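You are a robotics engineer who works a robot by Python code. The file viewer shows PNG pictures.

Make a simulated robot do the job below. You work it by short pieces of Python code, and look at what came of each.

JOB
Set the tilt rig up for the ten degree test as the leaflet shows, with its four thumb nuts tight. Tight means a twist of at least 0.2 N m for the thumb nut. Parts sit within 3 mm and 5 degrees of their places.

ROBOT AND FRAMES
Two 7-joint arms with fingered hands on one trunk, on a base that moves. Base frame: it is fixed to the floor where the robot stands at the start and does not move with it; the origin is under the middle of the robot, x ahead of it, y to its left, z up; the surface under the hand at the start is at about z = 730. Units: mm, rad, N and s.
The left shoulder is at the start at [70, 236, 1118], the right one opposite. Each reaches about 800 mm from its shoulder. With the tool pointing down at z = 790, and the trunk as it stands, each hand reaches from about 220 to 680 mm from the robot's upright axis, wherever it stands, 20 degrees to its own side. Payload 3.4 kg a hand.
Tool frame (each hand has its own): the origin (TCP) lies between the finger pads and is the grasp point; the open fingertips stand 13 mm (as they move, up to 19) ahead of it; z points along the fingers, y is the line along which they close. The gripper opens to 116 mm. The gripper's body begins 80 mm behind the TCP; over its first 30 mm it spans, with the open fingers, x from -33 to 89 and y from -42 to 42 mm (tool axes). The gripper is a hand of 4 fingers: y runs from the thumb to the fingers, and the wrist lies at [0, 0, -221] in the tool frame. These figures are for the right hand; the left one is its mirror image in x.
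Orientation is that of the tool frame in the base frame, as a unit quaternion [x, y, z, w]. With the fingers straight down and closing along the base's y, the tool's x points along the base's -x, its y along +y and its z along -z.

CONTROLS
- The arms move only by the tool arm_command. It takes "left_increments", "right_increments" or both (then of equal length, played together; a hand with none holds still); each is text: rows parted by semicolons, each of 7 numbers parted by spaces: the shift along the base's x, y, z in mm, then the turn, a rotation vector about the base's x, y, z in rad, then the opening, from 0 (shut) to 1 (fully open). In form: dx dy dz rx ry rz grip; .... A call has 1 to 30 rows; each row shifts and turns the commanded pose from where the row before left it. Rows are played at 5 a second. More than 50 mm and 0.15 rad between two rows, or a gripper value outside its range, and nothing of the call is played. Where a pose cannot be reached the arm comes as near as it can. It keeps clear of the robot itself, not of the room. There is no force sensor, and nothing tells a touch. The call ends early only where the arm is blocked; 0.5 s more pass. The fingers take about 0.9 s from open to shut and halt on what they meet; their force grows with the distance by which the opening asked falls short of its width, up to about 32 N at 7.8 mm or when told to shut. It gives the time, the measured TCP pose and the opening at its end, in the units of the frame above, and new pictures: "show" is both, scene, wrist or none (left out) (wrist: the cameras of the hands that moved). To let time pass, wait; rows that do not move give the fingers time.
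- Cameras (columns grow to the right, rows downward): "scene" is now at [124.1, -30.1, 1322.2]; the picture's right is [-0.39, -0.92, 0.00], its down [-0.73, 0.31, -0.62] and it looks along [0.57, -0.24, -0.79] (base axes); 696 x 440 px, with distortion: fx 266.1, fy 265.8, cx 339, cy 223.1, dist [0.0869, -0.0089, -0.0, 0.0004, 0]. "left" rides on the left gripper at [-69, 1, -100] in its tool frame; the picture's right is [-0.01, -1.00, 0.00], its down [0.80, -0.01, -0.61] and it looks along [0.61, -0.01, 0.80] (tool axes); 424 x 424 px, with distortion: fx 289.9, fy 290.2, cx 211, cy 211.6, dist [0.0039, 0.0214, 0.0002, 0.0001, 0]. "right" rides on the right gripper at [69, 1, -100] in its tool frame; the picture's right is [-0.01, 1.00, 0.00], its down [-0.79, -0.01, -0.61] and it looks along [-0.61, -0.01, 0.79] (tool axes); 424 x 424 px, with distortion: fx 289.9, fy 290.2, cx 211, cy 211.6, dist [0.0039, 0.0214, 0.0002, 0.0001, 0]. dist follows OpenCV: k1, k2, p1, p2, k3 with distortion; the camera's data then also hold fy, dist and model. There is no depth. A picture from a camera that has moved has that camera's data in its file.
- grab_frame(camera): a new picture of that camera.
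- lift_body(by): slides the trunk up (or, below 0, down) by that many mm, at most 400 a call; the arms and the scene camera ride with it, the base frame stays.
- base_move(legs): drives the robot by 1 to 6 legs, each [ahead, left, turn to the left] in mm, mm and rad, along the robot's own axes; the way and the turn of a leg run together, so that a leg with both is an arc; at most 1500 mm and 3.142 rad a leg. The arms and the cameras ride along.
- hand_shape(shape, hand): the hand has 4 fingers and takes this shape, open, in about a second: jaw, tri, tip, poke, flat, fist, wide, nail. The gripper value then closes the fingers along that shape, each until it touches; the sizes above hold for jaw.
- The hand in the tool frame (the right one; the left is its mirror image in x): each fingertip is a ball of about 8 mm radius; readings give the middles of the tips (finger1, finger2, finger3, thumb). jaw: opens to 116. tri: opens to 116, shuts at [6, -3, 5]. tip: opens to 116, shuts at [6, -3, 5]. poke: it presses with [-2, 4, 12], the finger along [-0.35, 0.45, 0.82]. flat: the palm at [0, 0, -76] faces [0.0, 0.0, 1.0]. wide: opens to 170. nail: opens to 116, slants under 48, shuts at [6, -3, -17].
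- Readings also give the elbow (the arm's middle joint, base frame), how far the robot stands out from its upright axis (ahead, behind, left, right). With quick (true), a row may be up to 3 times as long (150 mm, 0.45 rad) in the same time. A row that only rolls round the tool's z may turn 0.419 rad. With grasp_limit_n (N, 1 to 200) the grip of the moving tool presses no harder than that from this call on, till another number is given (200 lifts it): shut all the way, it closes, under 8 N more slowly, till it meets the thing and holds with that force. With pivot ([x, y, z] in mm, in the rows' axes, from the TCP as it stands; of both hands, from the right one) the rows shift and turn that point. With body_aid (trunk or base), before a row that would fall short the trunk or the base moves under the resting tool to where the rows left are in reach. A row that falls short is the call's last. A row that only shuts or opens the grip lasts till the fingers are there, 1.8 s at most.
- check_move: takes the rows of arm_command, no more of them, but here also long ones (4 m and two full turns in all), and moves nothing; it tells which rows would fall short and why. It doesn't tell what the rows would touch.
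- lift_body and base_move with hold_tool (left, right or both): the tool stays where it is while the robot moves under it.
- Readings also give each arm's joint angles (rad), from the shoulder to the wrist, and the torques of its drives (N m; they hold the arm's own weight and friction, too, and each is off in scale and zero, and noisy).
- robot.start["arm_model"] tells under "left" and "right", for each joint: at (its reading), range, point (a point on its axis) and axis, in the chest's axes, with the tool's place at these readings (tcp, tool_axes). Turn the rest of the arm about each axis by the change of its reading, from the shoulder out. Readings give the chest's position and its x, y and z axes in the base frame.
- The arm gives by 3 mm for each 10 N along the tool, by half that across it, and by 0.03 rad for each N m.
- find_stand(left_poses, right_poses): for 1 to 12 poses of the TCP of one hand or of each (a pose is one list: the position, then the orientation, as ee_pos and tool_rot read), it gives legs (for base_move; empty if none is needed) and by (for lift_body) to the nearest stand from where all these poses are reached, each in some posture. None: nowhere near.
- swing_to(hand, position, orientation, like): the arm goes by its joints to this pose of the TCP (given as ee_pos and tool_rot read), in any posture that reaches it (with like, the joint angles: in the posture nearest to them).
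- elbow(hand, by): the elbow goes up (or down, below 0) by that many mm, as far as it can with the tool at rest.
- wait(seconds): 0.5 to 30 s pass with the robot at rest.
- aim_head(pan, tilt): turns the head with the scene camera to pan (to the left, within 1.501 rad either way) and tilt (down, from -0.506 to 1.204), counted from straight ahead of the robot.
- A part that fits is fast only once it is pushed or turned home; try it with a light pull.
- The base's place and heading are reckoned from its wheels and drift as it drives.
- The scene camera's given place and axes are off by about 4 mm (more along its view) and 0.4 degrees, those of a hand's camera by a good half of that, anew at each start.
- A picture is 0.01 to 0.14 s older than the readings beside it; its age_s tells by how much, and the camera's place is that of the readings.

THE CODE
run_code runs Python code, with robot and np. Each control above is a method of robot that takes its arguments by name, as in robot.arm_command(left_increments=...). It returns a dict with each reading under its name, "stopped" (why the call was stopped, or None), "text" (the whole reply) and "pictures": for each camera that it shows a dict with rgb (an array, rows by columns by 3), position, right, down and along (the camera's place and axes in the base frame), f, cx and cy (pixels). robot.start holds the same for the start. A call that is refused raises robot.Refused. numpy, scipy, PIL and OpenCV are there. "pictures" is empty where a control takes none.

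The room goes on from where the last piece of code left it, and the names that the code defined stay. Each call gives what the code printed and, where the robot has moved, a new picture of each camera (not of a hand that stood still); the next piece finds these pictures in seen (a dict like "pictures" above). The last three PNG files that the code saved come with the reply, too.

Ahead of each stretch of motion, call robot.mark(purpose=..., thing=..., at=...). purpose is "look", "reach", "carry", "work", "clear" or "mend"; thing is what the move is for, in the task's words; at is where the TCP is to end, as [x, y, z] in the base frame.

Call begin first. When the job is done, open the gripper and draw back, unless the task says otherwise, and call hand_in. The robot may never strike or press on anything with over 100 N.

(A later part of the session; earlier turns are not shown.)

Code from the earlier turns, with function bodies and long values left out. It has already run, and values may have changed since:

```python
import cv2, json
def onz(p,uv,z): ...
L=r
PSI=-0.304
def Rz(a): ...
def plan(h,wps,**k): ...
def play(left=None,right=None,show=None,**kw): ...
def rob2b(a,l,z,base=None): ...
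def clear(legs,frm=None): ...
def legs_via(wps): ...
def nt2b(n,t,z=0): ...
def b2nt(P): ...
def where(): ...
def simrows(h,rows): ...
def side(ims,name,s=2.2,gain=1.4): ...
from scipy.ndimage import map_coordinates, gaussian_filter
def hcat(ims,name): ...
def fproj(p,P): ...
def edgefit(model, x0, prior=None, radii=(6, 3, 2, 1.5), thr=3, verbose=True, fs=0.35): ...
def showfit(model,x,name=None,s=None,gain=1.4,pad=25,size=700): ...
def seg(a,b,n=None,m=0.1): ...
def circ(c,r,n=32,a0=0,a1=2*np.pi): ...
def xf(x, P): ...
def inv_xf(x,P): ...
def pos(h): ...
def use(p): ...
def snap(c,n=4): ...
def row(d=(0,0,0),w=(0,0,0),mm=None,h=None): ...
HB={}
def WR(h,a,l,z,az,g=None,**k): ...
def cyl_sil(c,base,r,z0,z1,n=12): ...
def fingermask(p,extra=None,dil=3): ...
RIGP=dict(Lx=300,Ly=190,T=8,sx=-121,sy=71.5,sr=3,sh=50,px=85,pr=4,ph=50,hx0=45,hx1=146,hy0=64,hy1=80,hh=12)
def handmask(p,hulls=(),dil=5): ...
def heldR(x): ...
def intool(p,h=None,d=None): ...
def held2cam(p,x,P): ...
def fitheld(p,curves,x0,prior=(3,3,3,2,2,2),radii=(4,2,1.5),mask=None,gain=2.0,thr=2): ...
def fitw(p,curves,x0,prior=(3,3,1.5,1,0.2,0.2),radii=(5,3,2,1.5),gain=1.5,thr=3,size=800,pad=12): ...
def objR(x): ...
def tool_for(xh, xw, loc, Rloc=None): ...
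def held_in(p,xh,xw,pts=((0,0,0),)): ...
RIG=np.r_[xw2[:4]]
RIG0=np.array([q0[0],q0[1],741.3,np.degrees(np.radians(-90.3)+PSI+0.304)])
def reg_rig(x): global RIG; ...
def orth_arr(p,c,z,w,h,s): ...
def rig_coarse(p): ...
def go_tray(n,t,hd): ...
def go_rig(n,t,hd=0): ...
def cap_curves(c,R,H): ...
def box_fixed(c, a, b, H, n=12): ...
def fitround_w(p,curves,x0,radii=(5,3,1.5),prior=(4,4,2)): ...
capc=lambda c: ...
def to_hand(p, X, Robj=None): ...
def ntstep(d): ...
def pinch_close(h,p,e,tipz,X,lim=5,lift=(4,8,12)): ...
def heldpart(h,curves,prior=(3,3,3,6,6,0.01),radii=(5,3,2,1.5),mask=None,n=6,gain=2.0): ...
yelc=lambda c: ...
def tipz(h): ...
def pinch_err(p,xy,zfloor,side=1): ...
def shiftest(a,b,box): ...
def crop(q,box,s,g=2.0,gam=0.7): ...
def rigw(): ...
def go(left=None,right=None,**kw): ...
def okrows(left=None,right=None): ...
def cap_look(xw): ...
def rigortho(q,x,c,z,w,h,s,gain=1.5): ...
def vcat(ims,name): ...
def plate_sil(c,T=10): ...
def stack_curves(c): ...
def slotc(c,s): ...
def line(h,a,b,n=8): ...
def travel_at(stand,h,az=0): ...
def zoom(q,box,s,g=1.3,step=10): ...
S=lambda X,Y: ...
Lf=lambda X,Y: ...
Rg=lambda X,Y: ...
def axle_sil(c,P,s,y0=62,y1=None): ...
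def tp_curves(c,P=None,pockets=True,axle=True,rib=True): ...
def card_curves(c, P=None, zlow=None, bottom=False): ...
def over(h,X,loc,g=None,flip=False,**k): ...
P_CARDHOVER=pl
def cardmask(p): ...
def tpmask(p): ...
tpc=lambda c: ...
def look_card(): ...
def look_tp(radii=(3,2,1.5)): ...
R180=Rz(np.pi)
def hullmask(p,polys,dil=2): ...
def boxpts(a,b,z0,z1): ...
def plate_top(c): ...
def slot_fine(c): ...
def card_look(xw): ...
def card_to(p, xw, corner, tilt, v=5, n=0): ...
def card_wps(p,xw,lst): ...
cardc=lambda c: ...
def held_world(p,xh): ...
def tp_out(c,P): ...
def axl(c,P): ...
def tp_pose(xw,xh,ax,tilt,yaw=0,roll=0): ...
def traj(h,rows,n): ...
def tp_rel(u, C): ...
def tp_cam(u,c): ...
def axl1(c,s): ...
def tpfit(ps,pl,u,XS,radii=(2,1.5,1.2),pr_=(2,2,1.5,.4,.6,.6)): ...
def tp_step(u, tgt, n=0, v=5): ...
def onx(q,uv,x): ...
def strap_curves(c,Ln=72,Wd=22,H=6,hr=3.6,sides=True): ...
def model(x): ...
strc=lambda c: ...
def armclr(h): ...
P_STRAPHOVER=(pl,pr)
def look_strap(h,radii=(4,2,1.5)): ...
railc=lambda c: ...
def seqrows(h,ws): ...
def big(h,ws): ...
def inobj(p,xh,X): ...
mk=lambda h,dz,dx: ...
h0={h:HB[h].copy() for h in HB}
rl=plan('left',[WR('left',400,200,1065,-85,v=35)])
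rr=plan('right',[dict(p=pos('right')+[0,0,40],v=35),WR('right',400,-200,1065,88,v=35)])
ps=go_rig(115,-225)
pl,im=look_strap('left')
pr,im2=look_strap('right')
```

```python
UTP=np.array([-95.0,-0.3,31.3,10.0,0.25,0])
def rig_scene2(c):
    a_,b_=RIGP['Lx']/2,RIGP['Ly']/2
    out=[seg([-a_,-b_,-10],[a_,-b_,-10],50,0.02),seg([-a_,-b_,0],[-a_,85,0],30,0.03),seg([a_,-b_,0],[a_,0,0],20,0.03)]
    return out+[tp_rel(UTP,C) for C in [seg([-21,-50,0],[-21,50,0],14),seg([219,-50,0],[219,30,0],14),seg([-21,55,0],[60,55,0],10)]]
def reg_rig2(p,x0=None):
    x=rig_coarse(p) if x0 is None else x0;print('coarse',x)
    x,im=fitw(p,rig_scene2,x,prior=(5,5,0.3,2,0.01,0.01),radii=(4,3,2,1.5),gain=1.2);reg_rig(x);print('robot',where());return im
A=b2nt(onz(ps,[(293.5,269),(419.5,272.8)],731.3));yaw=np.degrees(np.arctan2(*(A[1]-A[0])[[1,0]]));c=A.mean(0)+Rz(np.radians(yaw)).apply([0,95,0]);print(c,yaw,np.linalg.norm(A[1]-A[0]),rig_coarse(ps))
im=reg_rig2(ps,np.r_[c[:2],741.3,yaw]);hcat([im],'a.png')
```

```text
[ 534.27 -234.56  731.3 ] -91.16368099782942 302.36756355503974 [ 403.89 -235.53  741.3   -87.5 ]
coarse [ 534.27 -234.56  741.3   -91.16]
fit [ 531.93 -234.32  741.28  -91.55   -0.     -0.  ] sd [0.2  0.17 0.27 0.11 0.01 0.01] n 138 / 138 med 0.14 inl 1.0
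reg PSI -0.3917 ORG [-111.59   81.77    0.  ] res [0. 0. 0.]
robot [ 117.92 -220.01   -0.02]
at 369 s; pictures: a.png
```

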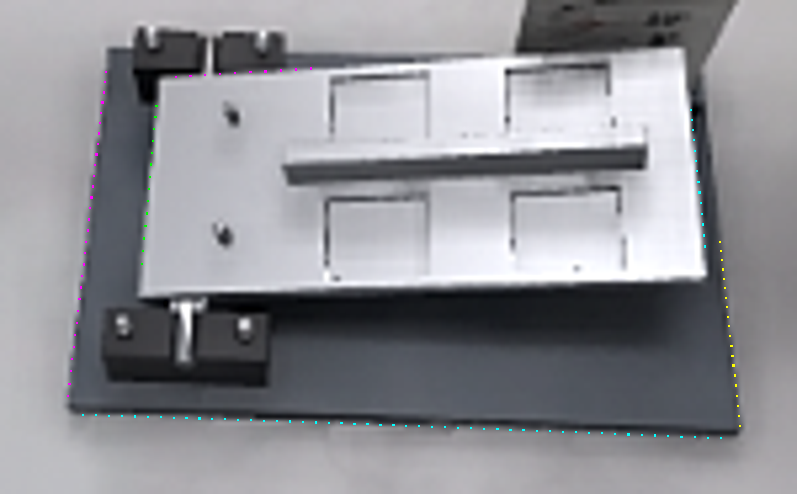

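```python
RREF=orth_arr(ps,(500,-267),741,400,280,1.0)
def coarse_by(p,REF,cref,cbig,size,z):
    h_,w_=REF.shape[:2];big=orth_arr(p,cbig,z,size,size,1.0);f=lambda a:(lambda g:g-gaussian_filter(g,(15,15,0)))(gaussian_filter(a,(1.5,1.5,0)))
    T=np.ascontiguousarray(np.clip(f(REF),-50,50));B=np.clip(f(big),-50,50);hs=size/2;best=None
    for a in np.arange(-7,7.1,0.5):
        M_=cv2.getRotationMatrix2D((hs,hs),a,1);_,v,_,loc=cv2.minMaxLoc(cv2.matchTemplate(cv2.warpAffine(B,M_,(size,size)),T,cv2.TM_CCOEFF_NORMED))
        if best is None or v>best[0]: best=(v,a,loc,M_)
    v,a,loc,M_=best;Mi=cv2.invertAffineTransform(M_)
    def mp(n,t):
        q=(np.array([cref[1]+w_/2-t,cref[0]+h_/2-n])+loc)@Mi[:,:2].T+Mi[:,2];return np.array([cbig[0]+hs-q[1],cbig[1]+hs-q[0]])
    print('match',round(v,2),a);return mp
def reg_rig3(p):
    mp=coarse_by(p,RREF,(500,-267),(510,-260),640,741);d=Rz(np.radians(RIG0[3])).apply([100,0,0]);c=mp(*RIG0[:2]);e=mp(*(RIG0[:2]+d[:2]))-c
    return reg_rig2(p,np.r_[c,741.3,np.degrees(np.arctan2(e[1],e[0]))])
xw=np.r_[RIG,0,0]
HB['left']=np.array([-6.9,0.72,-19.5,-0.8,1.8,-0.7]);HB['right']=np.array([-7.2,0.35,-21.8,-0.5,-1.2,-0.15])
pL,RL_=tool_for(HB['left'],xw,[-95,72,51+35+8],R180);pR,RR_=tool_for(HB['right'],xw,[-95,-72,51+35+8],R180)
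print(np.degrees(np.arctan2(*(RL_.apply([-1,0,0])[[1,0]]))-PSI),np.degrees(np.arctan2(*(RR_.apply([1,0,0])[[1,0]]))-PSI))
rl=plan('left',[dict(p=pL+[0,0,50],R=RL_,v=35),dict(p=pL,R=RL_,v=22)]);rr=plan('right',[dict(p=pR+[0,0,50],R=RR_,v=35),dict(p=pR,R=RR_,v=22)])
o=simrows('left',rl);o=simrows('right',rr);okrows(rl,rr)
```

```text
-92.82522800550947 87.7071524158559
left rows 12 err 0.0/0.000 clr 78 q [ 1.35  0.39 -1.73  1.51 -1.74  1.3  -2.04] elb [ 445.   95. 1118.]
right rows 14 err 0.0/0.000 clr 166 q [ 1.47  0.08 -1.94  1.76 -1.74  1.2  -1.37] elb [ 461. -451. 1144.]
at 369 s; pictures: scene
```

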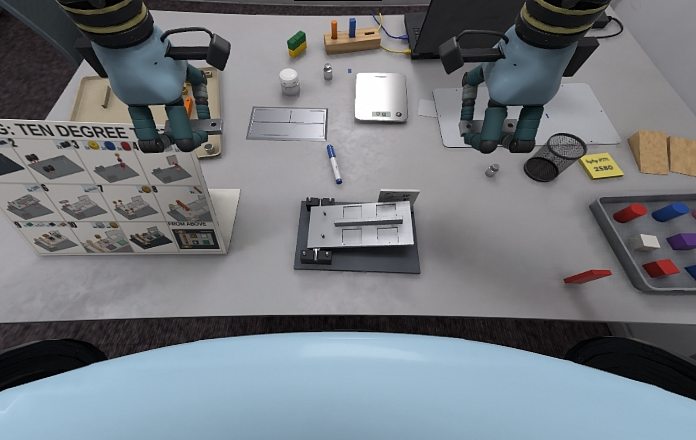

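```python
r=go(rl,rr)
pl,im=look_strap('left');pr,im2=look_strap('right');side([pl,pr],'b.png',gain=1.4);print(armclr('left'))
```

```text
fit [ -6.43   0.88 -18.83  -0.06   2.87  -0.94] sd [0.16 0.05 0.28 1.01 0.29 0.13] n 76 / 90 med 0.3 inl 0.8
fit [ -6.73   0.69 -22.22  -0.79  -0.79   0.44] sd [0.32 0.04 0.35 0.8  0.27 0.11] n 66 / 90 med 0.16 inl 0.83
106
at 372 s; pictures: scene, right, left, b.png
```

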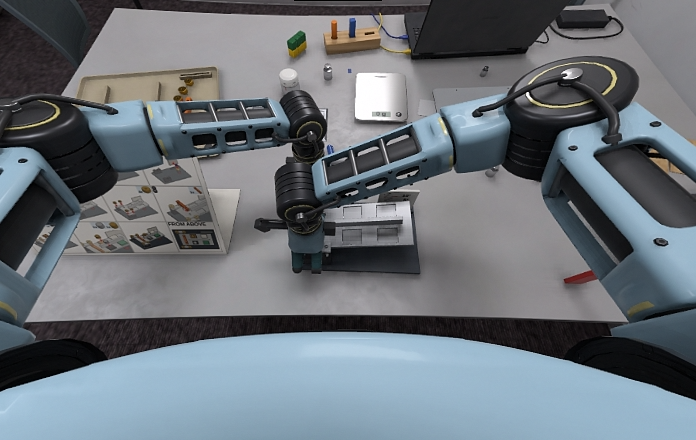

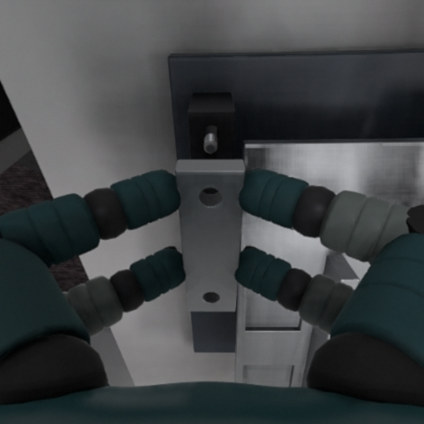

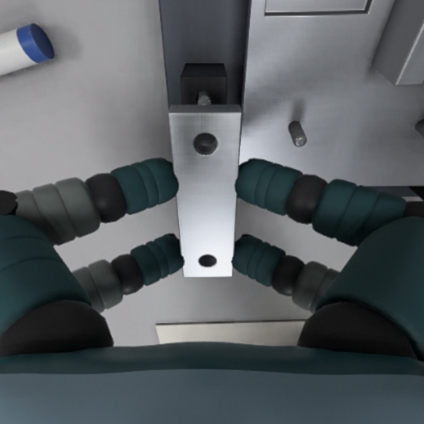

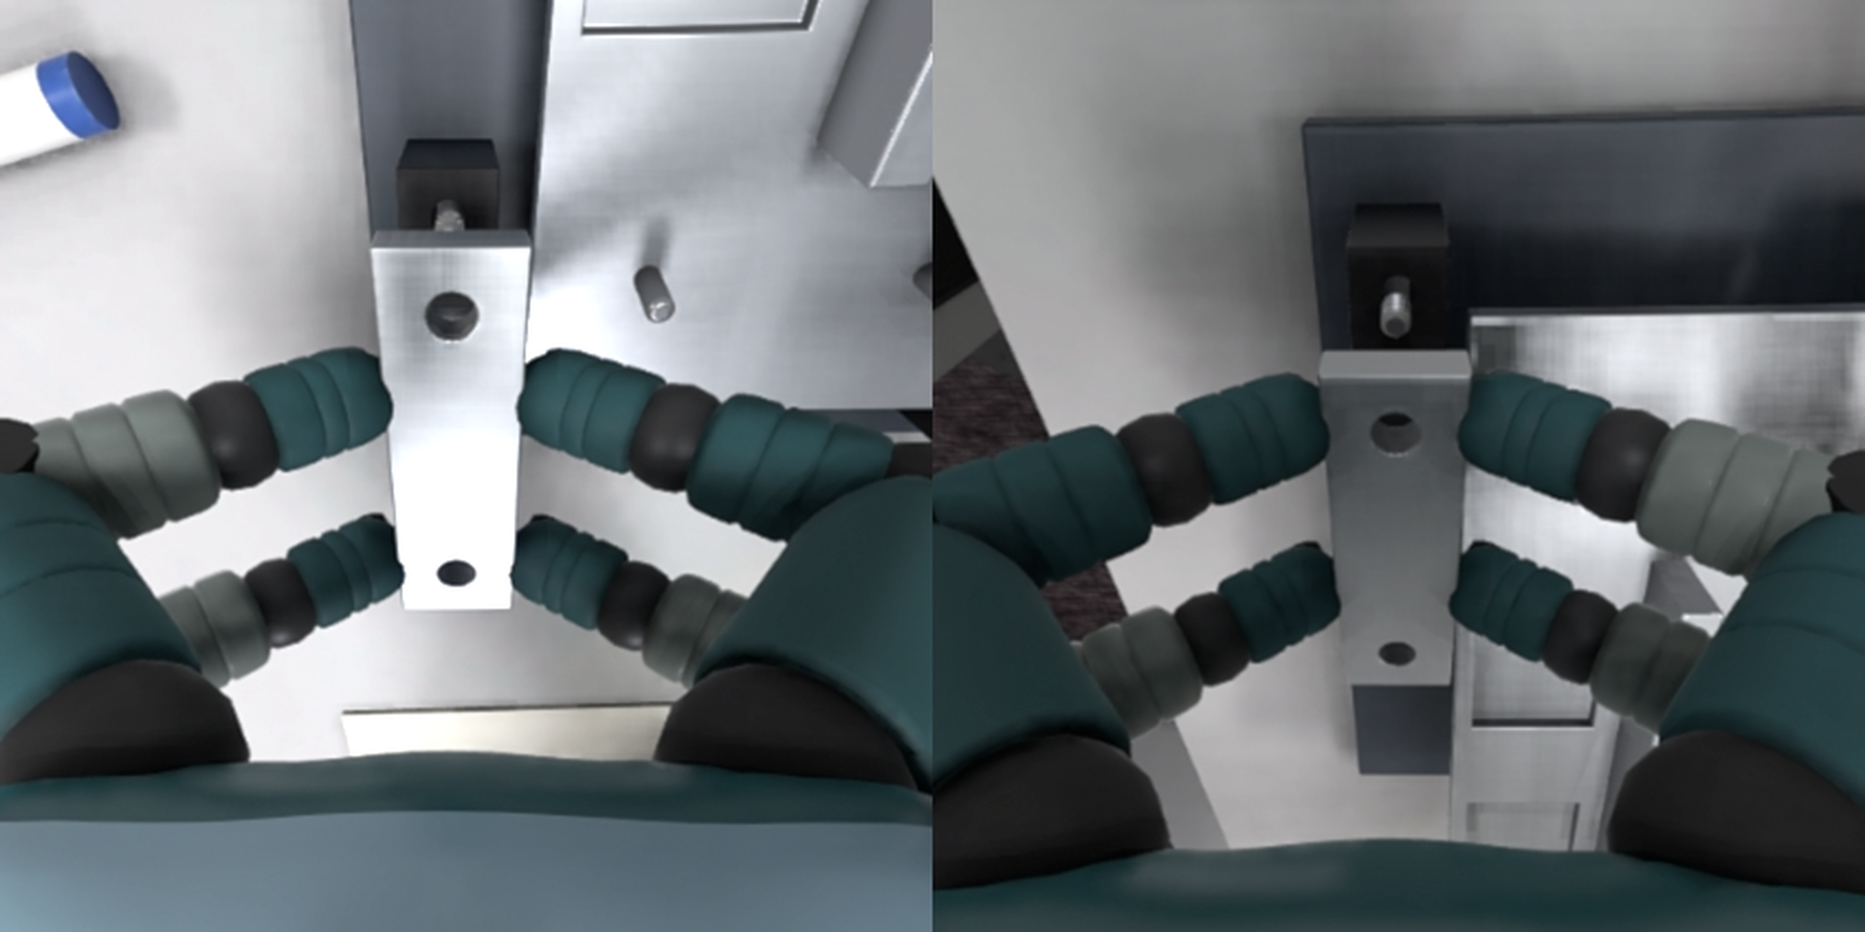

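```python
def strap2(c,Ln=72,Wd=22,hr=3.75,H=8):
    a,b=Ln/2,Wd/2;s=np.sign(c[0])
    return [seg([-a,k*b,-.3],[a,k*b,-.3],24,0.04) for k in(1,-1)]+[seg([-s*a,-b,-.3],[-s*a,b,-.3],10),seg([s*a,-b,-H+.3],[s*a,b,-H+.3],10),seg([s*(a-.3),-b,0],[s*(a-.3),b,0],6)]+[circ([k*26,0,0],hr,20) for k in(1,-1)]
for q,X0 in zip(P_STRAPHOVER,([1055.68,235.61,738.51,4.05],[825.25,464.24,741.08,-34.27])):
    # these pictures were taken at the tray: work in the hand's frame
    qi=intool(q);qi['mask']=q['mask'];upv=q['tR'].inv().apply([0,0,-1]);tl=np.degrees([-upv[1],upv[0]])
    def model(x):
        xh=np.r_[x[:3],tl,x[3]];R=heldR(xh);return [(qi,C@R.T+xh[:3]) for C in strap2(R.T@(qi['position']-xh[:3]),*x[4:])]
    x=edgefit(model,[0,0.5,24.5,0,72,22,3.75,8],prior=[4,4,4,2,1,1,.5,1],radii=(8,5,3,2,1.5,1.2));print(tl)
```

```text
fit [-0.14  0.25 25.34  0.22 68.99 21.48  3.78  5.7 ] sd [0.18 0.03 0.34 0.09 0.48 0.1  0.05 0.82] n 102 / 114 med 0.07 inl 0.94
[-0.01  0.27]
fit [-1.05 -0.38 24.36  0.44 68.66 21.6   3.71  5.76] sd [0.19 0.04 0.35 0.09 0.54 0.11 0.05 0.85] n 95 / 114 med 0.12 inl 0.98
[-0.24  0.1 ]
at 372 s; pictures: none, as the robot has not moved
```

```python
ims=[]
for q in P_STRAPHOVER:
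    qi=intool(q);qi['mask']=q['mask'];upv=q['tR'].inv().apply([0,0,-1]);tl=np.degrees([-upv[1],upv[0]])
    x0,_=fitheld(q,strc,np.r_[0,0,25,tl,0],prior=(4,4,4,.1,.1,2),radii=(8,5,3,2,1.5),mask=q['mask'])
    def model(x):
        xh=np.r_[x[:3],tl,x[3]];R=heldR(xh);return [(qi,C@R.T+xh[:3]) for C in strap2(R.T@(qi['position']-xh[:3]),*x[4:])]
    x=edgefit(model,np.r_[x0[:3],x0[5],72,22,3.75,8],prior=[4,4,4,2,1,1,.5,1],radii=(1.5,1.2,1.0),thr=1.5);ims+=showfit(model,x,None,gain=1.1,size=900,pad=8)
hcat(ims,'a.png')
```

```text
fit [ 0.03  0.27 25.82 -0.01  0.32  0.21] sd [0.13 0.05 0.26 0.1  0.1  0.12] n 89 / 90 med 0.22 inl 0.99
fit [-0.27  0.25 25.23  0.21 72.12 21.46  3.78  7.75] sd [0.17 0.03 0.32 0.09 0.22 0.09 0.05 0.4 ] n 114 / 114 med 0.08 inl 1.0
fit [-1.06 -0.37 24.47 -0.24  0.05  0.43] sd [0.13 0.04 0.28 0.1  0.1  0.1 ] n 89 / 90 med 0.17 inl 0.92
fit [-0.88 -0.37 23.95  0.45 72.44 21.51  3.71  6.43] sd [0.18 0.04 0.34 0.09 0.23 0.1  0.04 0.34] n 114 / 114 med 0.09 inl 0.98
at 372 s; pictures: a.png
```

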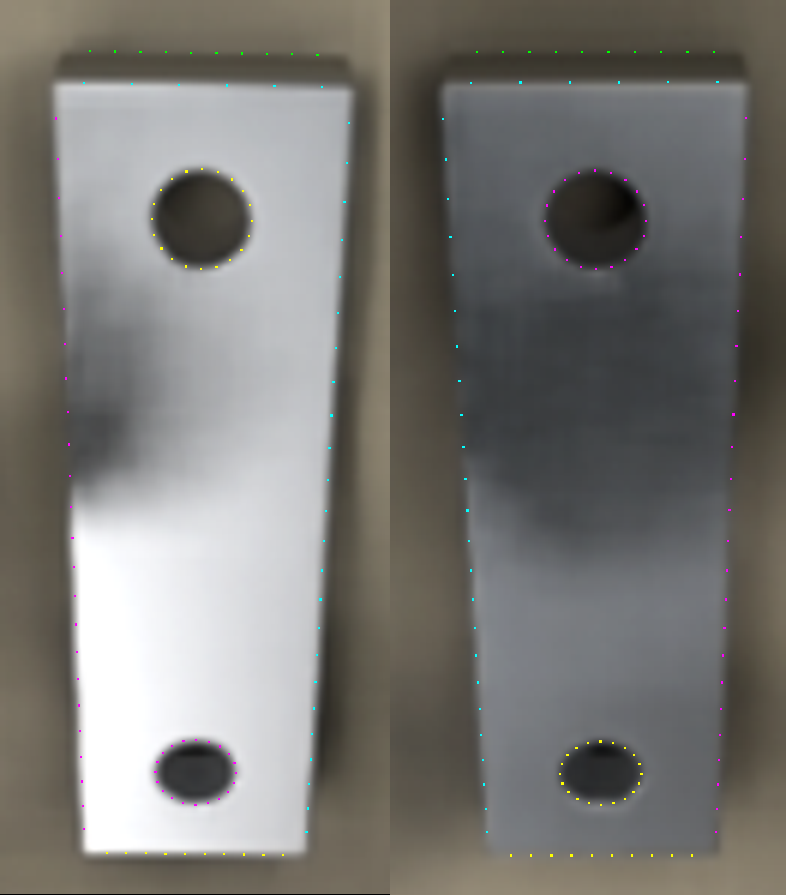

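```python
strc=lambda c:strap2(c,72.1,21.6,3.75,7.8)
BO={1:np.zeros(2),-1:np.zeros(2)}
def block_end(c,s,o):
    # the block's end that faces the camera
    e=np.sign(c[0]+95);x=-95+o[0]+e*36;y=72*s+o[1]
    return [seg([x,y-11,36],[x,y+11,36],8),seg([x,y-11,0],[x,y+11,0],8)]+[seg([x,y+k*11,36],[x-e*26,y+k*11,36],10,0.05) for k in(1,-1)]
def stud_c(c,b,z0=37,top=True):
    b=np.array([b[0],b[1],0.]);a=np.arctan2(c[1]-b[1],c[0]-b[0]);o=cyl_sil(c,b,2.9,z0+1,49,8)
    if top: o.append(circ(b+[0,0,50.5],2.7,10,a+np.pi-1.3,a+np.pi+1.3))
    return o
def rig_strap_curves(c,s,o,u,stud=True):
    a_,b_=RIGP['Lx']/2,RIGP['Ly']/2;e=np.sign(c[0]+95)
    out=[seg([-a_,s*b_,0],[60,s*b_,0],60,0.01)]
    if e<0: out+=[seg([-a_,-b_,-10],[-a_,b_,-10],50,0.02)]
    out+=block_end(c,s,o)
    if stud: out+=stud_c(c,(-95+26*e,72*s))
    tpl=[seg([-21,s*55,0],[120,s*55,0],40,0.02),seg([-21,-55,0],[-21,55,0],30,0.03)]
    if e>0: tpl.append(seg([61.7,14,0],[61.7,48,0],10))
    return out+[tp_rel(u,C) for C in tpl]
XW={'left':xw.copy(),'right':xw.copy()};SIDE={'left':1,'right':-1}
def strap_look(h,free=False,stud=True,radii=(4,2,1.5,1.2)):
    p=snap(h,12);HB[h],im=fitheld(p,strc,HB[h],prior=(1,1,1,2,1.5,1.5),radii=(2,1.5,1.2),mask=fingermask(p,dil=2),gain=1.1,thr=1.5)
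    handmask(p,[held2cam(p,HB[h],boxpts(36,11,0,-8))],dil=2);s=SIDE[h]
    def model(x):
        u=UTP+np.r_[x[8:10],0,0,0,0];return [(p,xf(x[:6],C)) for C in rig_strap_curves(inv_xf(x[:6],p['position']),s,x[6:8],u,stud)]
    x=edgefit(model,np.r_[XW[h],BO[s],TO[s]],prior=[2,2,1.2,.7,.3,.3]+([.6,.6,.5,.5] if free else [.03]*4),radii=radii,thr=1.5)
    XW[h]=x[:6];BO[s]=x[6:8];TO[s]=x[8:10]
    def m2(x):
        o=[]
        for q,C in model(x):
            uv=fproj(q,C);ij=np.clip(uv.round().astype(int),0,423);o.append((q,C,(uv.min(1)>0)&(uv.max(1)<423)&~q['mask'][ij[:,1],ij[:,0]]))
        return o
    P,w=held_in(p,HB[h],XW[h],[(26,0,-8),(-26,0,-8)]);P=P[np.argsort(P[:,0])]-[[-121,72*s,0],[-69,72*s,0]];print(h,'holes minus studs',P.round(2).tolist(),'roll',w.round(1))
    return p,showfit(m2,x,None,gain=1.6,size=800,pad=10)[0],P
TO={1:np.zeros(2),-1:np.zeros(2)}
pl,im,PL=strap_look('left',True);pr,im2,PR=strap_look('right',True);hcat([im,im2],'a.png')
```

```text
fit [ -7.03   0.86 -19.8   -0.36   2.23  -0.92] sd [0.1  0.04 0.2  0.74 0.21 0.1 ] n 96 / 114 med 0.17 inl 0.92
fit [ 510.62 -266.49  742.45  -92.22   -0.02   -0.24   -0.66    0.32    0.56   -0.1 ] sd [0.15 0.41 0.45 0.16 0.15 0.15 0.38 0.14 0.38 0.17] n 74 / 202 med 0.1 inl 0.96
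left holes minus studs [[0.46, -0.83, 84.55], [0.45, -0.74, 83.95]] roll [  -1.    -0.3 -179.9]
fit [ -7.13   0.65 -21.95  -0.53  -1.02   0.27] sd [0.23 0.05 0.31 0.67 0.28 0.11] n 88 / 114 med 0.25 inl 0.7
fit [ 510.86 -267.1   742.51  -92.09   -0.06    0.27   -0.83    0.71   -0.54   -0.69] sd [0.17 0.1  0.84 0.06 0.12 0.16 0.12 0.11 0.15 0.2 ] n 140 / 242 med 0.18 inl 0.92
right holes minus studs [[-0.81, 0.42, 84.01], [-0.81, 0.1, 84.32]] roll [ -0.5  -0.1 179.7]
at 372 s; pictures: a.png
```

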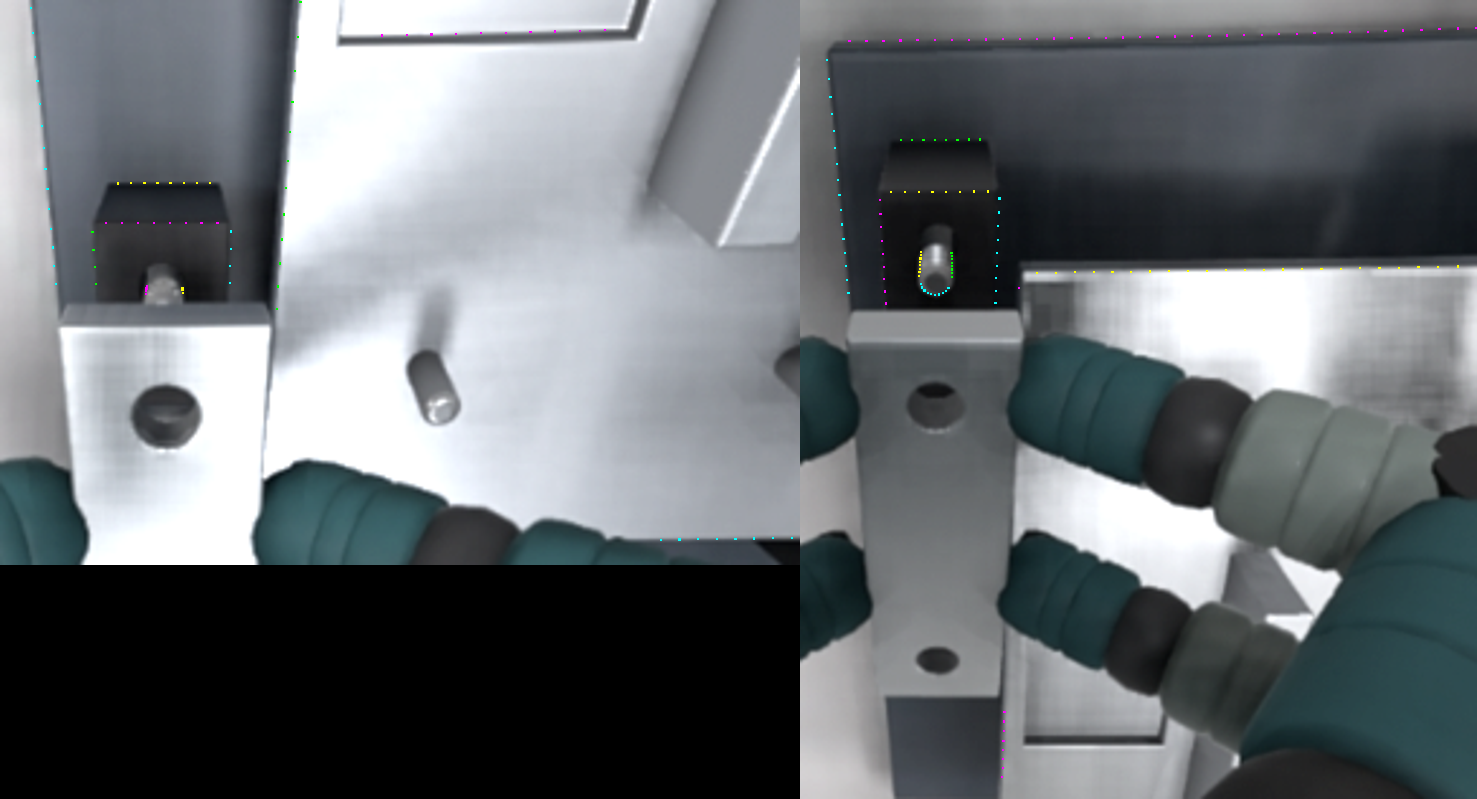

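```python
def strap_to(h,p,zb,v=10,dxy=(0,0),n=0):
    use(p);pt,Rt=tool_for(HB[h],XW[h],[-95+dxy[0],72*SIDE[h]+dxy[1],zb+8],R180);return plan(h,[dict(p=pt,R=Rt,v=v,n=n)])
r=go(strap_to('left',pl,54.5),strap_to('right',pr,54.5))
pl,im,PL=strap_look('left',stud=False);pr,im2,PR=strap_look('right',stud=False);hcat([im,im2],'a.png')
```

```text
fit [ -7.13   0.85 -20.02  -0.5    2.    -0.9 ] sd [0.09 0.04 0.18 0.71 0.2  0.1 ] n 95 / 114 med 0.13 inl 0.97
fit [ 510.81 -266.97  741.61  -92.17   -0.12   -0.26   -0.66    0.32    0.56   -0.1 ] sd [0.14 0.15 0.66 0.11 0.16 0.12 0.03 0.03 0.03 0.03] n 62 / 176 med 0.08 inl 0.94
left holes minus studs [[-0.06, 0.86, 56.71], [-0.06, 0.95, 56.9]] roll [   0.3   -0.1 -179.9]
fit [ -7.19   0.97 -22.14   1.04  -1.06  -0.09] sd [0.22 0.04 0.28 0.67 0.24 0.11] n 91 / 114 med 0.29 inl 0.87
fit [ 509.53 -266.82  742.4   -91.98    0.01    0.04   -0.83    0.71   -0.54   -0.7 ] sd [0.09 0.08 0.54 0.04 0.11 0.12 0.03 0.03 0.03 0.03] n 119 / 216 med 0.12 inl 0.94
right holes minus studs [[0.9, 0.64, 55.11], [0.9, 0.61, 54.76]] roll [  0.6   2.6 180. ]
at 374 s; pictures: scene, right, left, a.png
```

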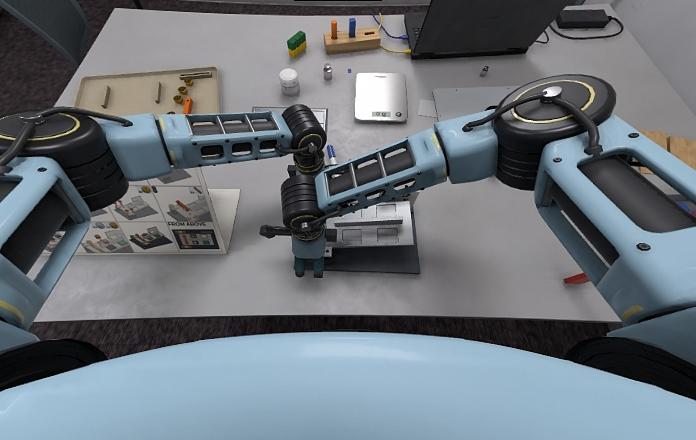

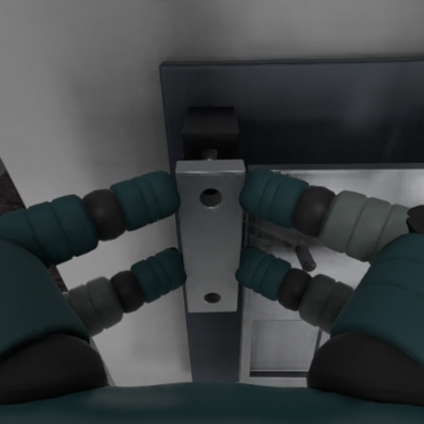

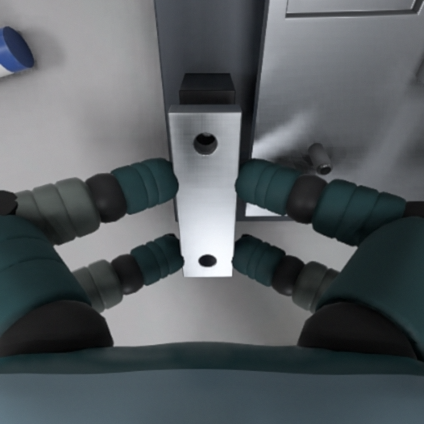

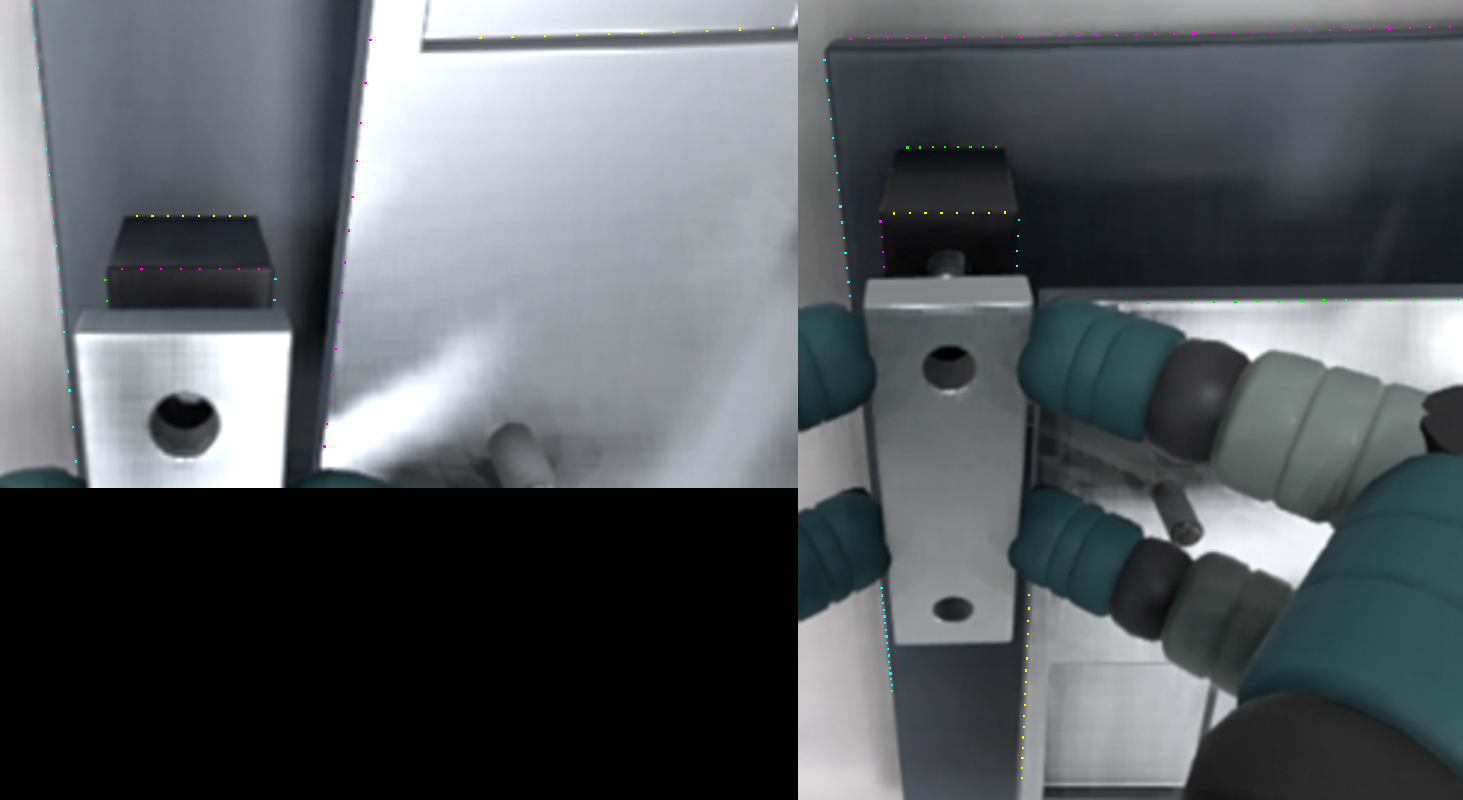

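```python
def mkins(h,P,dz):
    e=P.mean(0);R=objR(XW[h][:4]);return [row(R.apply(s),h=h) for s in [(-e[0],-e[1],-1),(0,0,-(dz-1)/3),(0,0,-(dz-1)/3),(0,0,-(dz-1)/3)]]
r=play(left=mkins('left',PL,9),right=mkins('right',PR,7.5))
pl,im,PL=strap_look('left',stud=False);pr,im2,PR=strap_look('right',stud=False)
hcat([zoom(pl,(150,60,270,290),4,1.3,20),zoom(pr,(150,100,270,330),4,2.2,20)],'a.png')
```

```text
fit [ -7.02   0.86 -20.07  -0.21   2.03  -0.92] sd [0.09 0.04 0.18 0.72 0.2  0.1 ] n 95 / 114 med 0.15 inl 0.97
fit [ 510.91 -267.51  741.76  -92.13   -0.2    -0.24   -0.67    0.32    0.56   -0.1 ] sd [0.14 0.15 0.63 0.1  0.16 0.12 0.03 0.03 0.03 0.03] n 59 / 176 med 0.08 inl 0.93
left holes minus studs [[0.3, -0.65, 47.14], [0.3, -0.6, 47.21]] roll [   0.1   -0.4 -179.9]
fit [ -7.23   0.93 -22.14   0.99  -1.27  -0.02] sd [0.21 0.04 0.27 0.66 0.24 0.11] n 91 / 114 med 0.26 inl 0.88
fit [ 508.91 -268.1   742.18  -92.2     0.08    0.19   -0.81    0.71   -0.55   -0.7 ] sd [0.1  0.09 0.58 0.04 0.12 0.13 0.03 0.03 0.03 0.03] n 112 / 216 med 0.17 inl 0.88
right holes minus studs [[-1.26, -0.43, 49.27], [-1.26, -0.46, 49.44]] roll [ -0.3   2.5 179.9]
at 375 s; pictures: scene, right, left, a.png
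```

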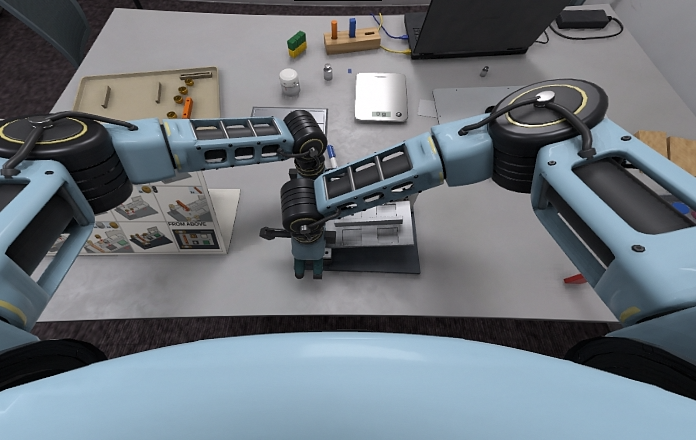

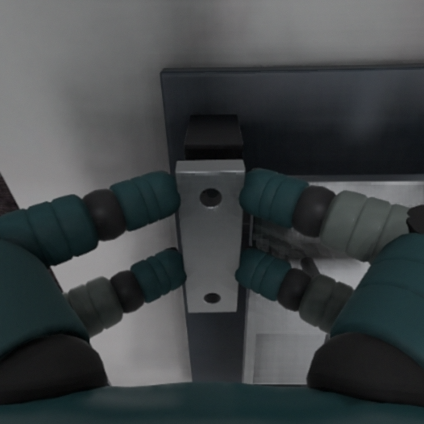

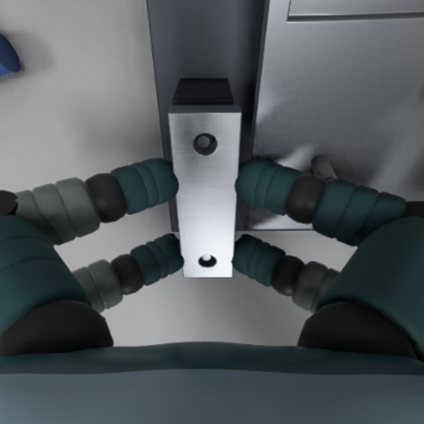

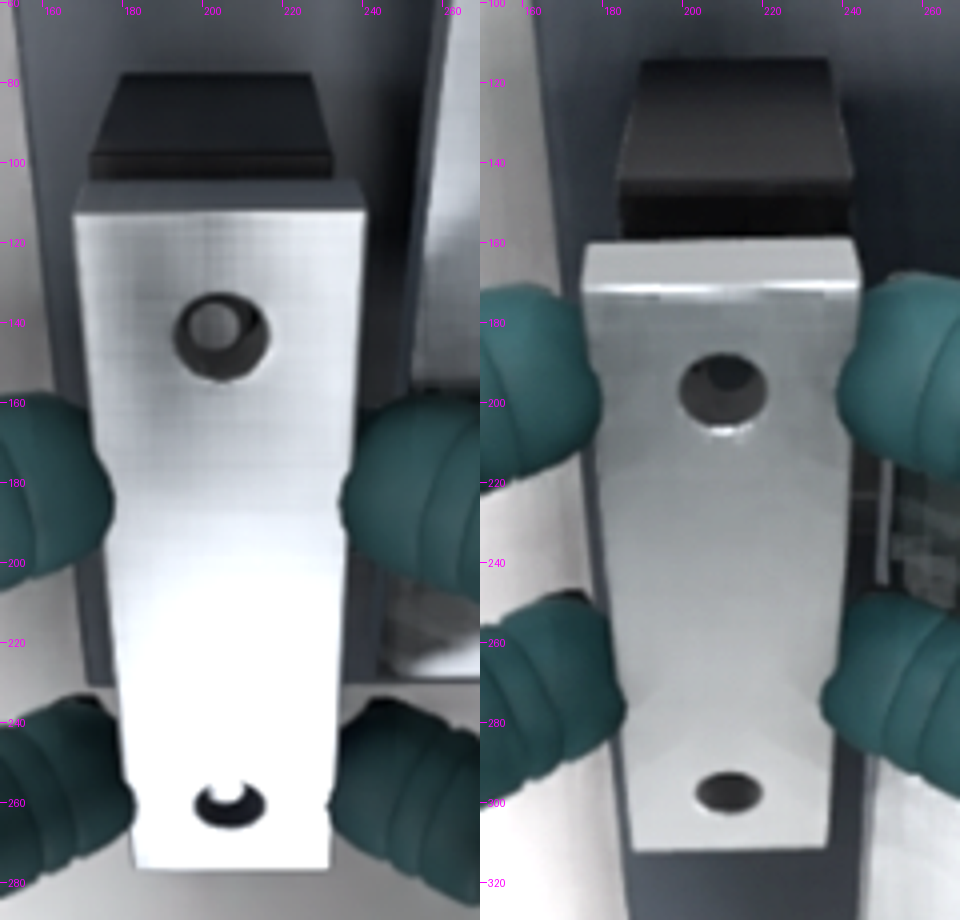

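```python
Rg=objR(xw[:4])
r=play(left=[row(Rg.apply([-0.2,0.5,-0.4]),h='left'),row((0,0,-0.5),h='left')],right=[row(Rg.apply([0.9,0.4,-1]),h='right'),row((0,0,-1.8),h='right')])
pl,im,PL=strap_look('left',stud=False);pr,im2,PR=strap_look('right',stud=False)
hcat([zoom(pl,(150,60,270,290),4,1.0,20),zoom(pr,(150,100,270,330),4,2.6,20)],'a.png')
```

```text
fit [ -7.14   0.85 -20.05  -0.37   1.99  -0.89] sd [0.09 0.04 0.18 0.72 0.19 0.1 ] n 95 / 114 med 0.13 inl 0.97
fit [ 510.45 -268.01  742.17  -92.28   -0.05   -1.01   -0.66    0.32    0.55   -0.1 ] sd [0.15 0.16 0.75 0.1  0.19 0.13 0.03 0.03 0.03 0.03] n 59 / 176 med 0.12 inl 0.93
left holes minus studs [[0.68, -0.18, 48.24], [0.67, -0.04, 47.65]] roll [  -1.    -0.3 -179.8]
fit [ -7.07   0.65 -22.49   0.1   -1.67   0.31] sd [0.2  0.04 0.26 0.64 0.24 0.1 ] n 91 / 114 med 0.2 inl 0.86
fit [ 509.32 -267.17  741.5   -92.05   -0.01    0.4    -0.79    0.71   -0.55   -0.71] sd [0.11 0.09 0.65 0.04 0.13 0.16 0.03 0.03 0.03 0.03] n 112 / 216 med 0.18 inl 0.87
right holes minus studs [[-0.97, -0.22, 48.51], [-0.98, -0.46, 49.29]] roll [ -1.3   0.4 179.7]
at 376 s; pictures: scene, a.png
```

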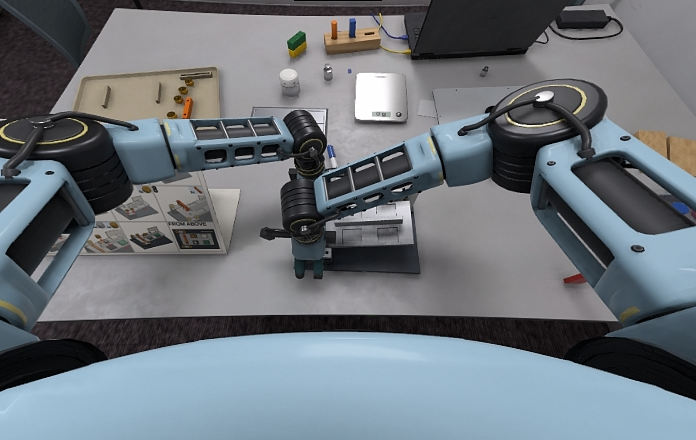

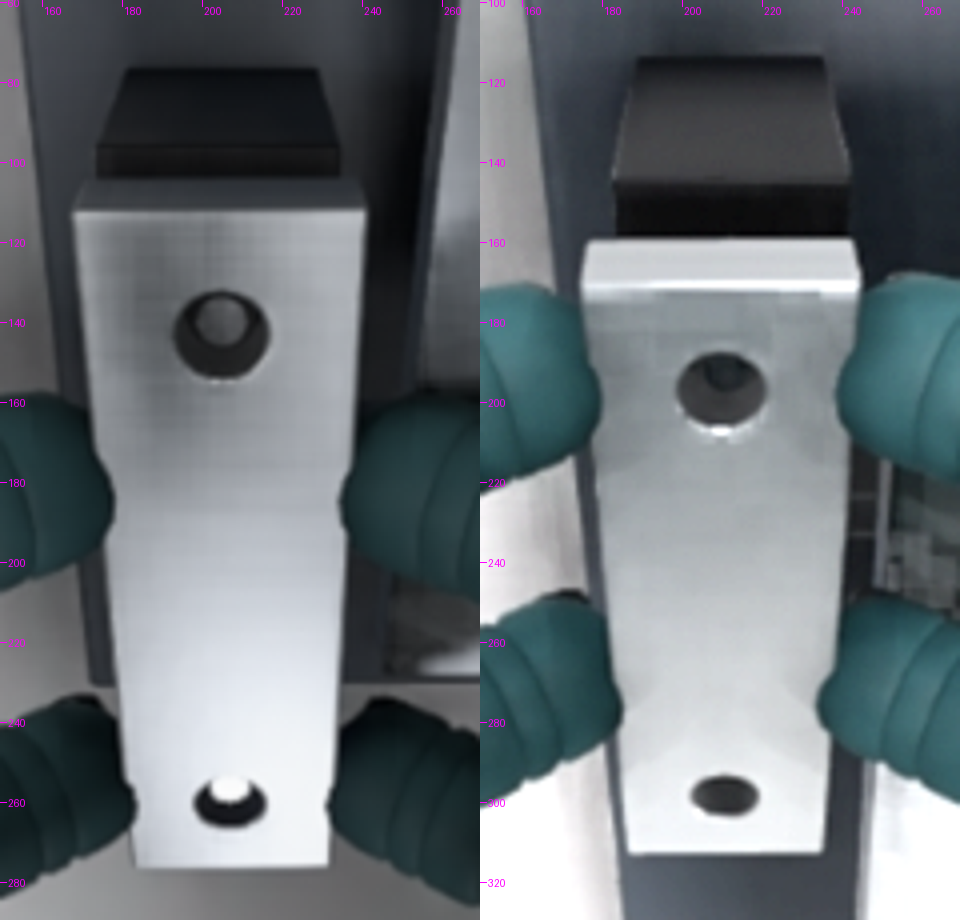

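```python
r=play(left=[row((0,0,0.3),mm=27),row(mm=29),row(mm=29),row(mm=29),row(mm=29)],right=[row(Rg.apply(s),h='right') for s in [(0.6,0.2,1.2),(0.5,0.1,0),(0,0,-2),(0,0,-2.2)]])
pr,im2,PR=strap_look('right',stud=False);pl=snap('left',8)
hcat([zoom(pl,(150,60,270,290),4,1.0,20),zoom(pr,(150,100,270,330),4,2.6,20)],'a.png')
```

```text
fit [ -7.14   0.21 -22.33  -1.77  -2.79   0.41] sd [0.24 0.04 0.28 0.78 0.25 0.1 ] n 91 / 114 med 0.3 inl 0.88
fit [ 509.43 -266.02  741.34  -92.13    0.02    0.57   -0.78    0.71   -0.55   -0.71] sd [0.11 0.08 0.58 0.04 0.13 0.14 0.03 0.03 0.03 0.03] n 104 / 216 med 0.18 inl 0.86
right holes minus studs [[-0.47, -0.3, 46.63], [-0.52, -0.62, 48.77]] roll [ -3.7  -3.4 179.6]
at 377 s; pictures: scene, left, a.png
```

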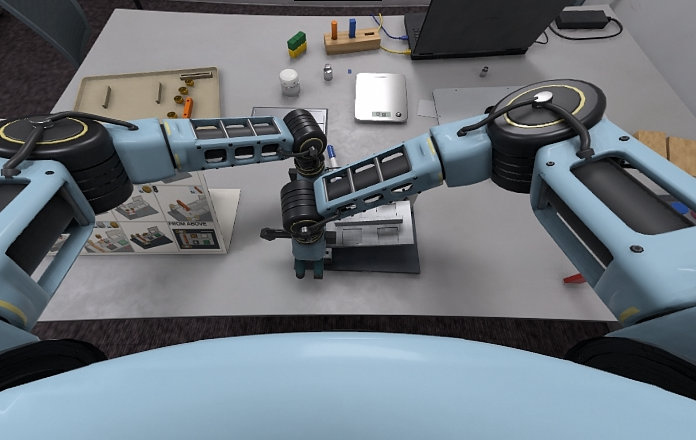

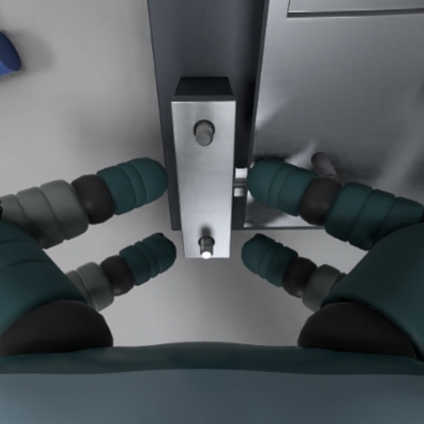

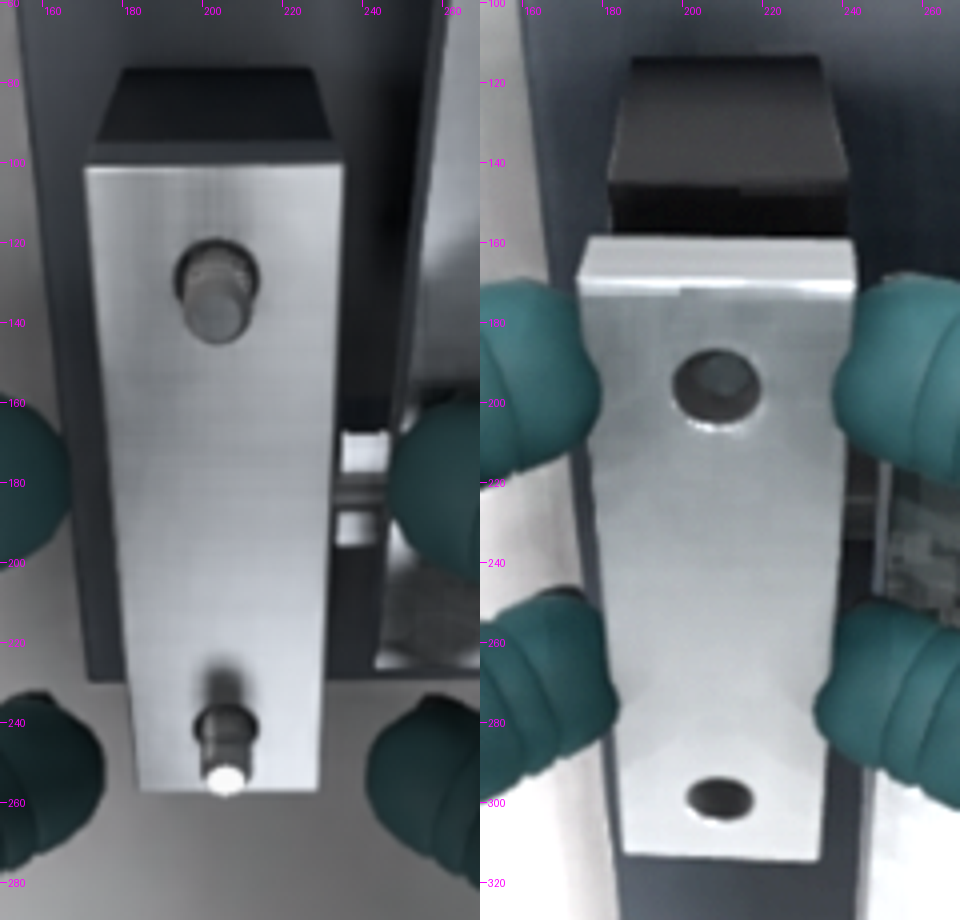

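```python
r=play(right=[row((0,0,0.3),mm=27),row((0,0,0.5),mm=29),row(mm=29),row(mm=29)])
pr=snap('right',8);zoom(pr,(130,90,290,330),4,2.2,20).save('a.png')
```

```text
at 379 s; pictures: scene, right, a.png
```

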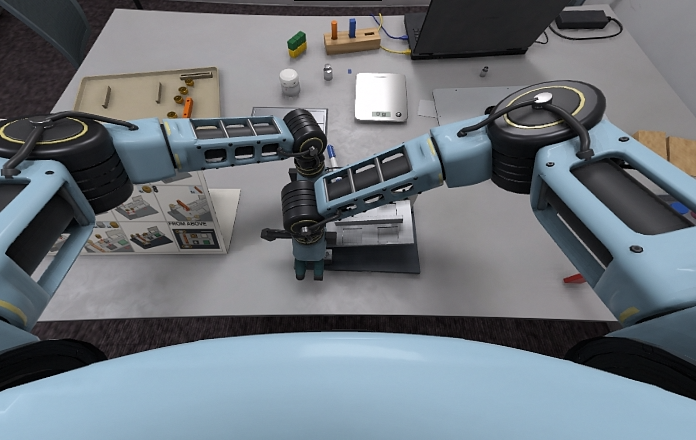

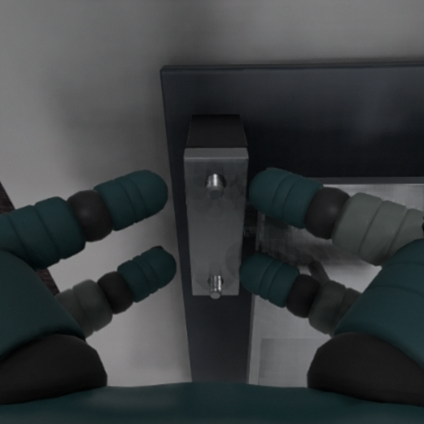

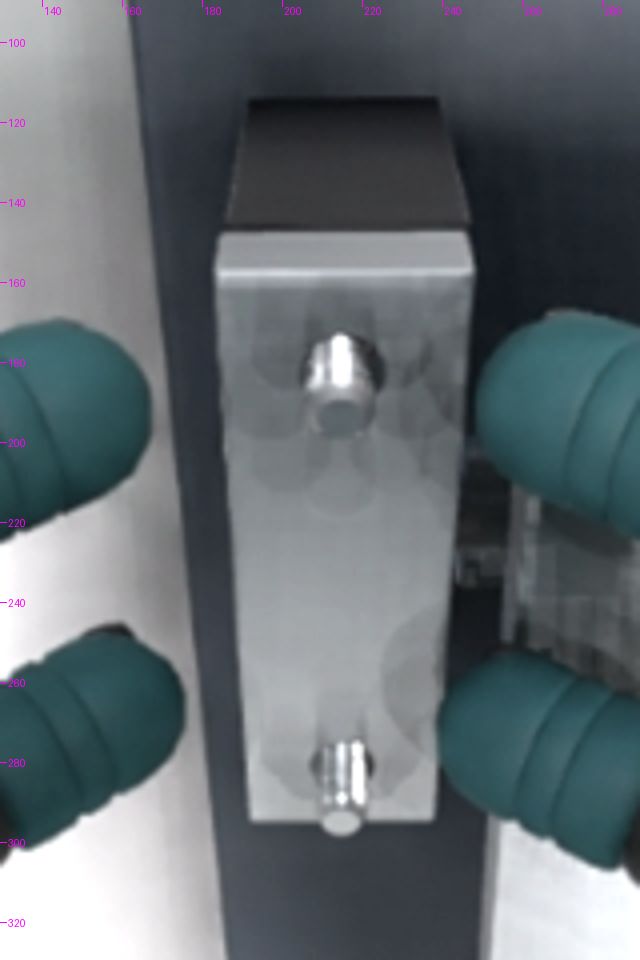

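```python
P_STRAPSET=(pl,pr)
robot.mark(purpose='clear',thing='straps',at=list(map(float,rob2b(400,200,1080))))
rl=plan('left',[dict(p=pos('left')+[0,0,70],v=25),WR('left',400,200,1070,-40)]);rr=plan('right',[dict(p=pos('right')+[0,0,70],v=25),WR('right',400,-200,1070,40)])
r=go(rl,rr)
ps=snap('scene',12)
q=P_STRAPHOVER[0];q2=P_CARDHOVER
hcat([zoom(q,(310,110,394,190),9,1.6),zoom(q2,(235,108,300,165),11,1.6)],'a.png');zoom(ps,(280,180,430,280),7,1.2).save('b.png')
print([k for k in L if 'orq' in k],L['left_joint torques'] if 'left_joint torques' in L else '')
```

```text
['left_joint torques', 'right_joint torques'] [7.12, -1.09, 3.51, -0.54, 0.34, 0.05, 0.26]
at 383 s; pictures: scene, right, left, a.png, b.png
```

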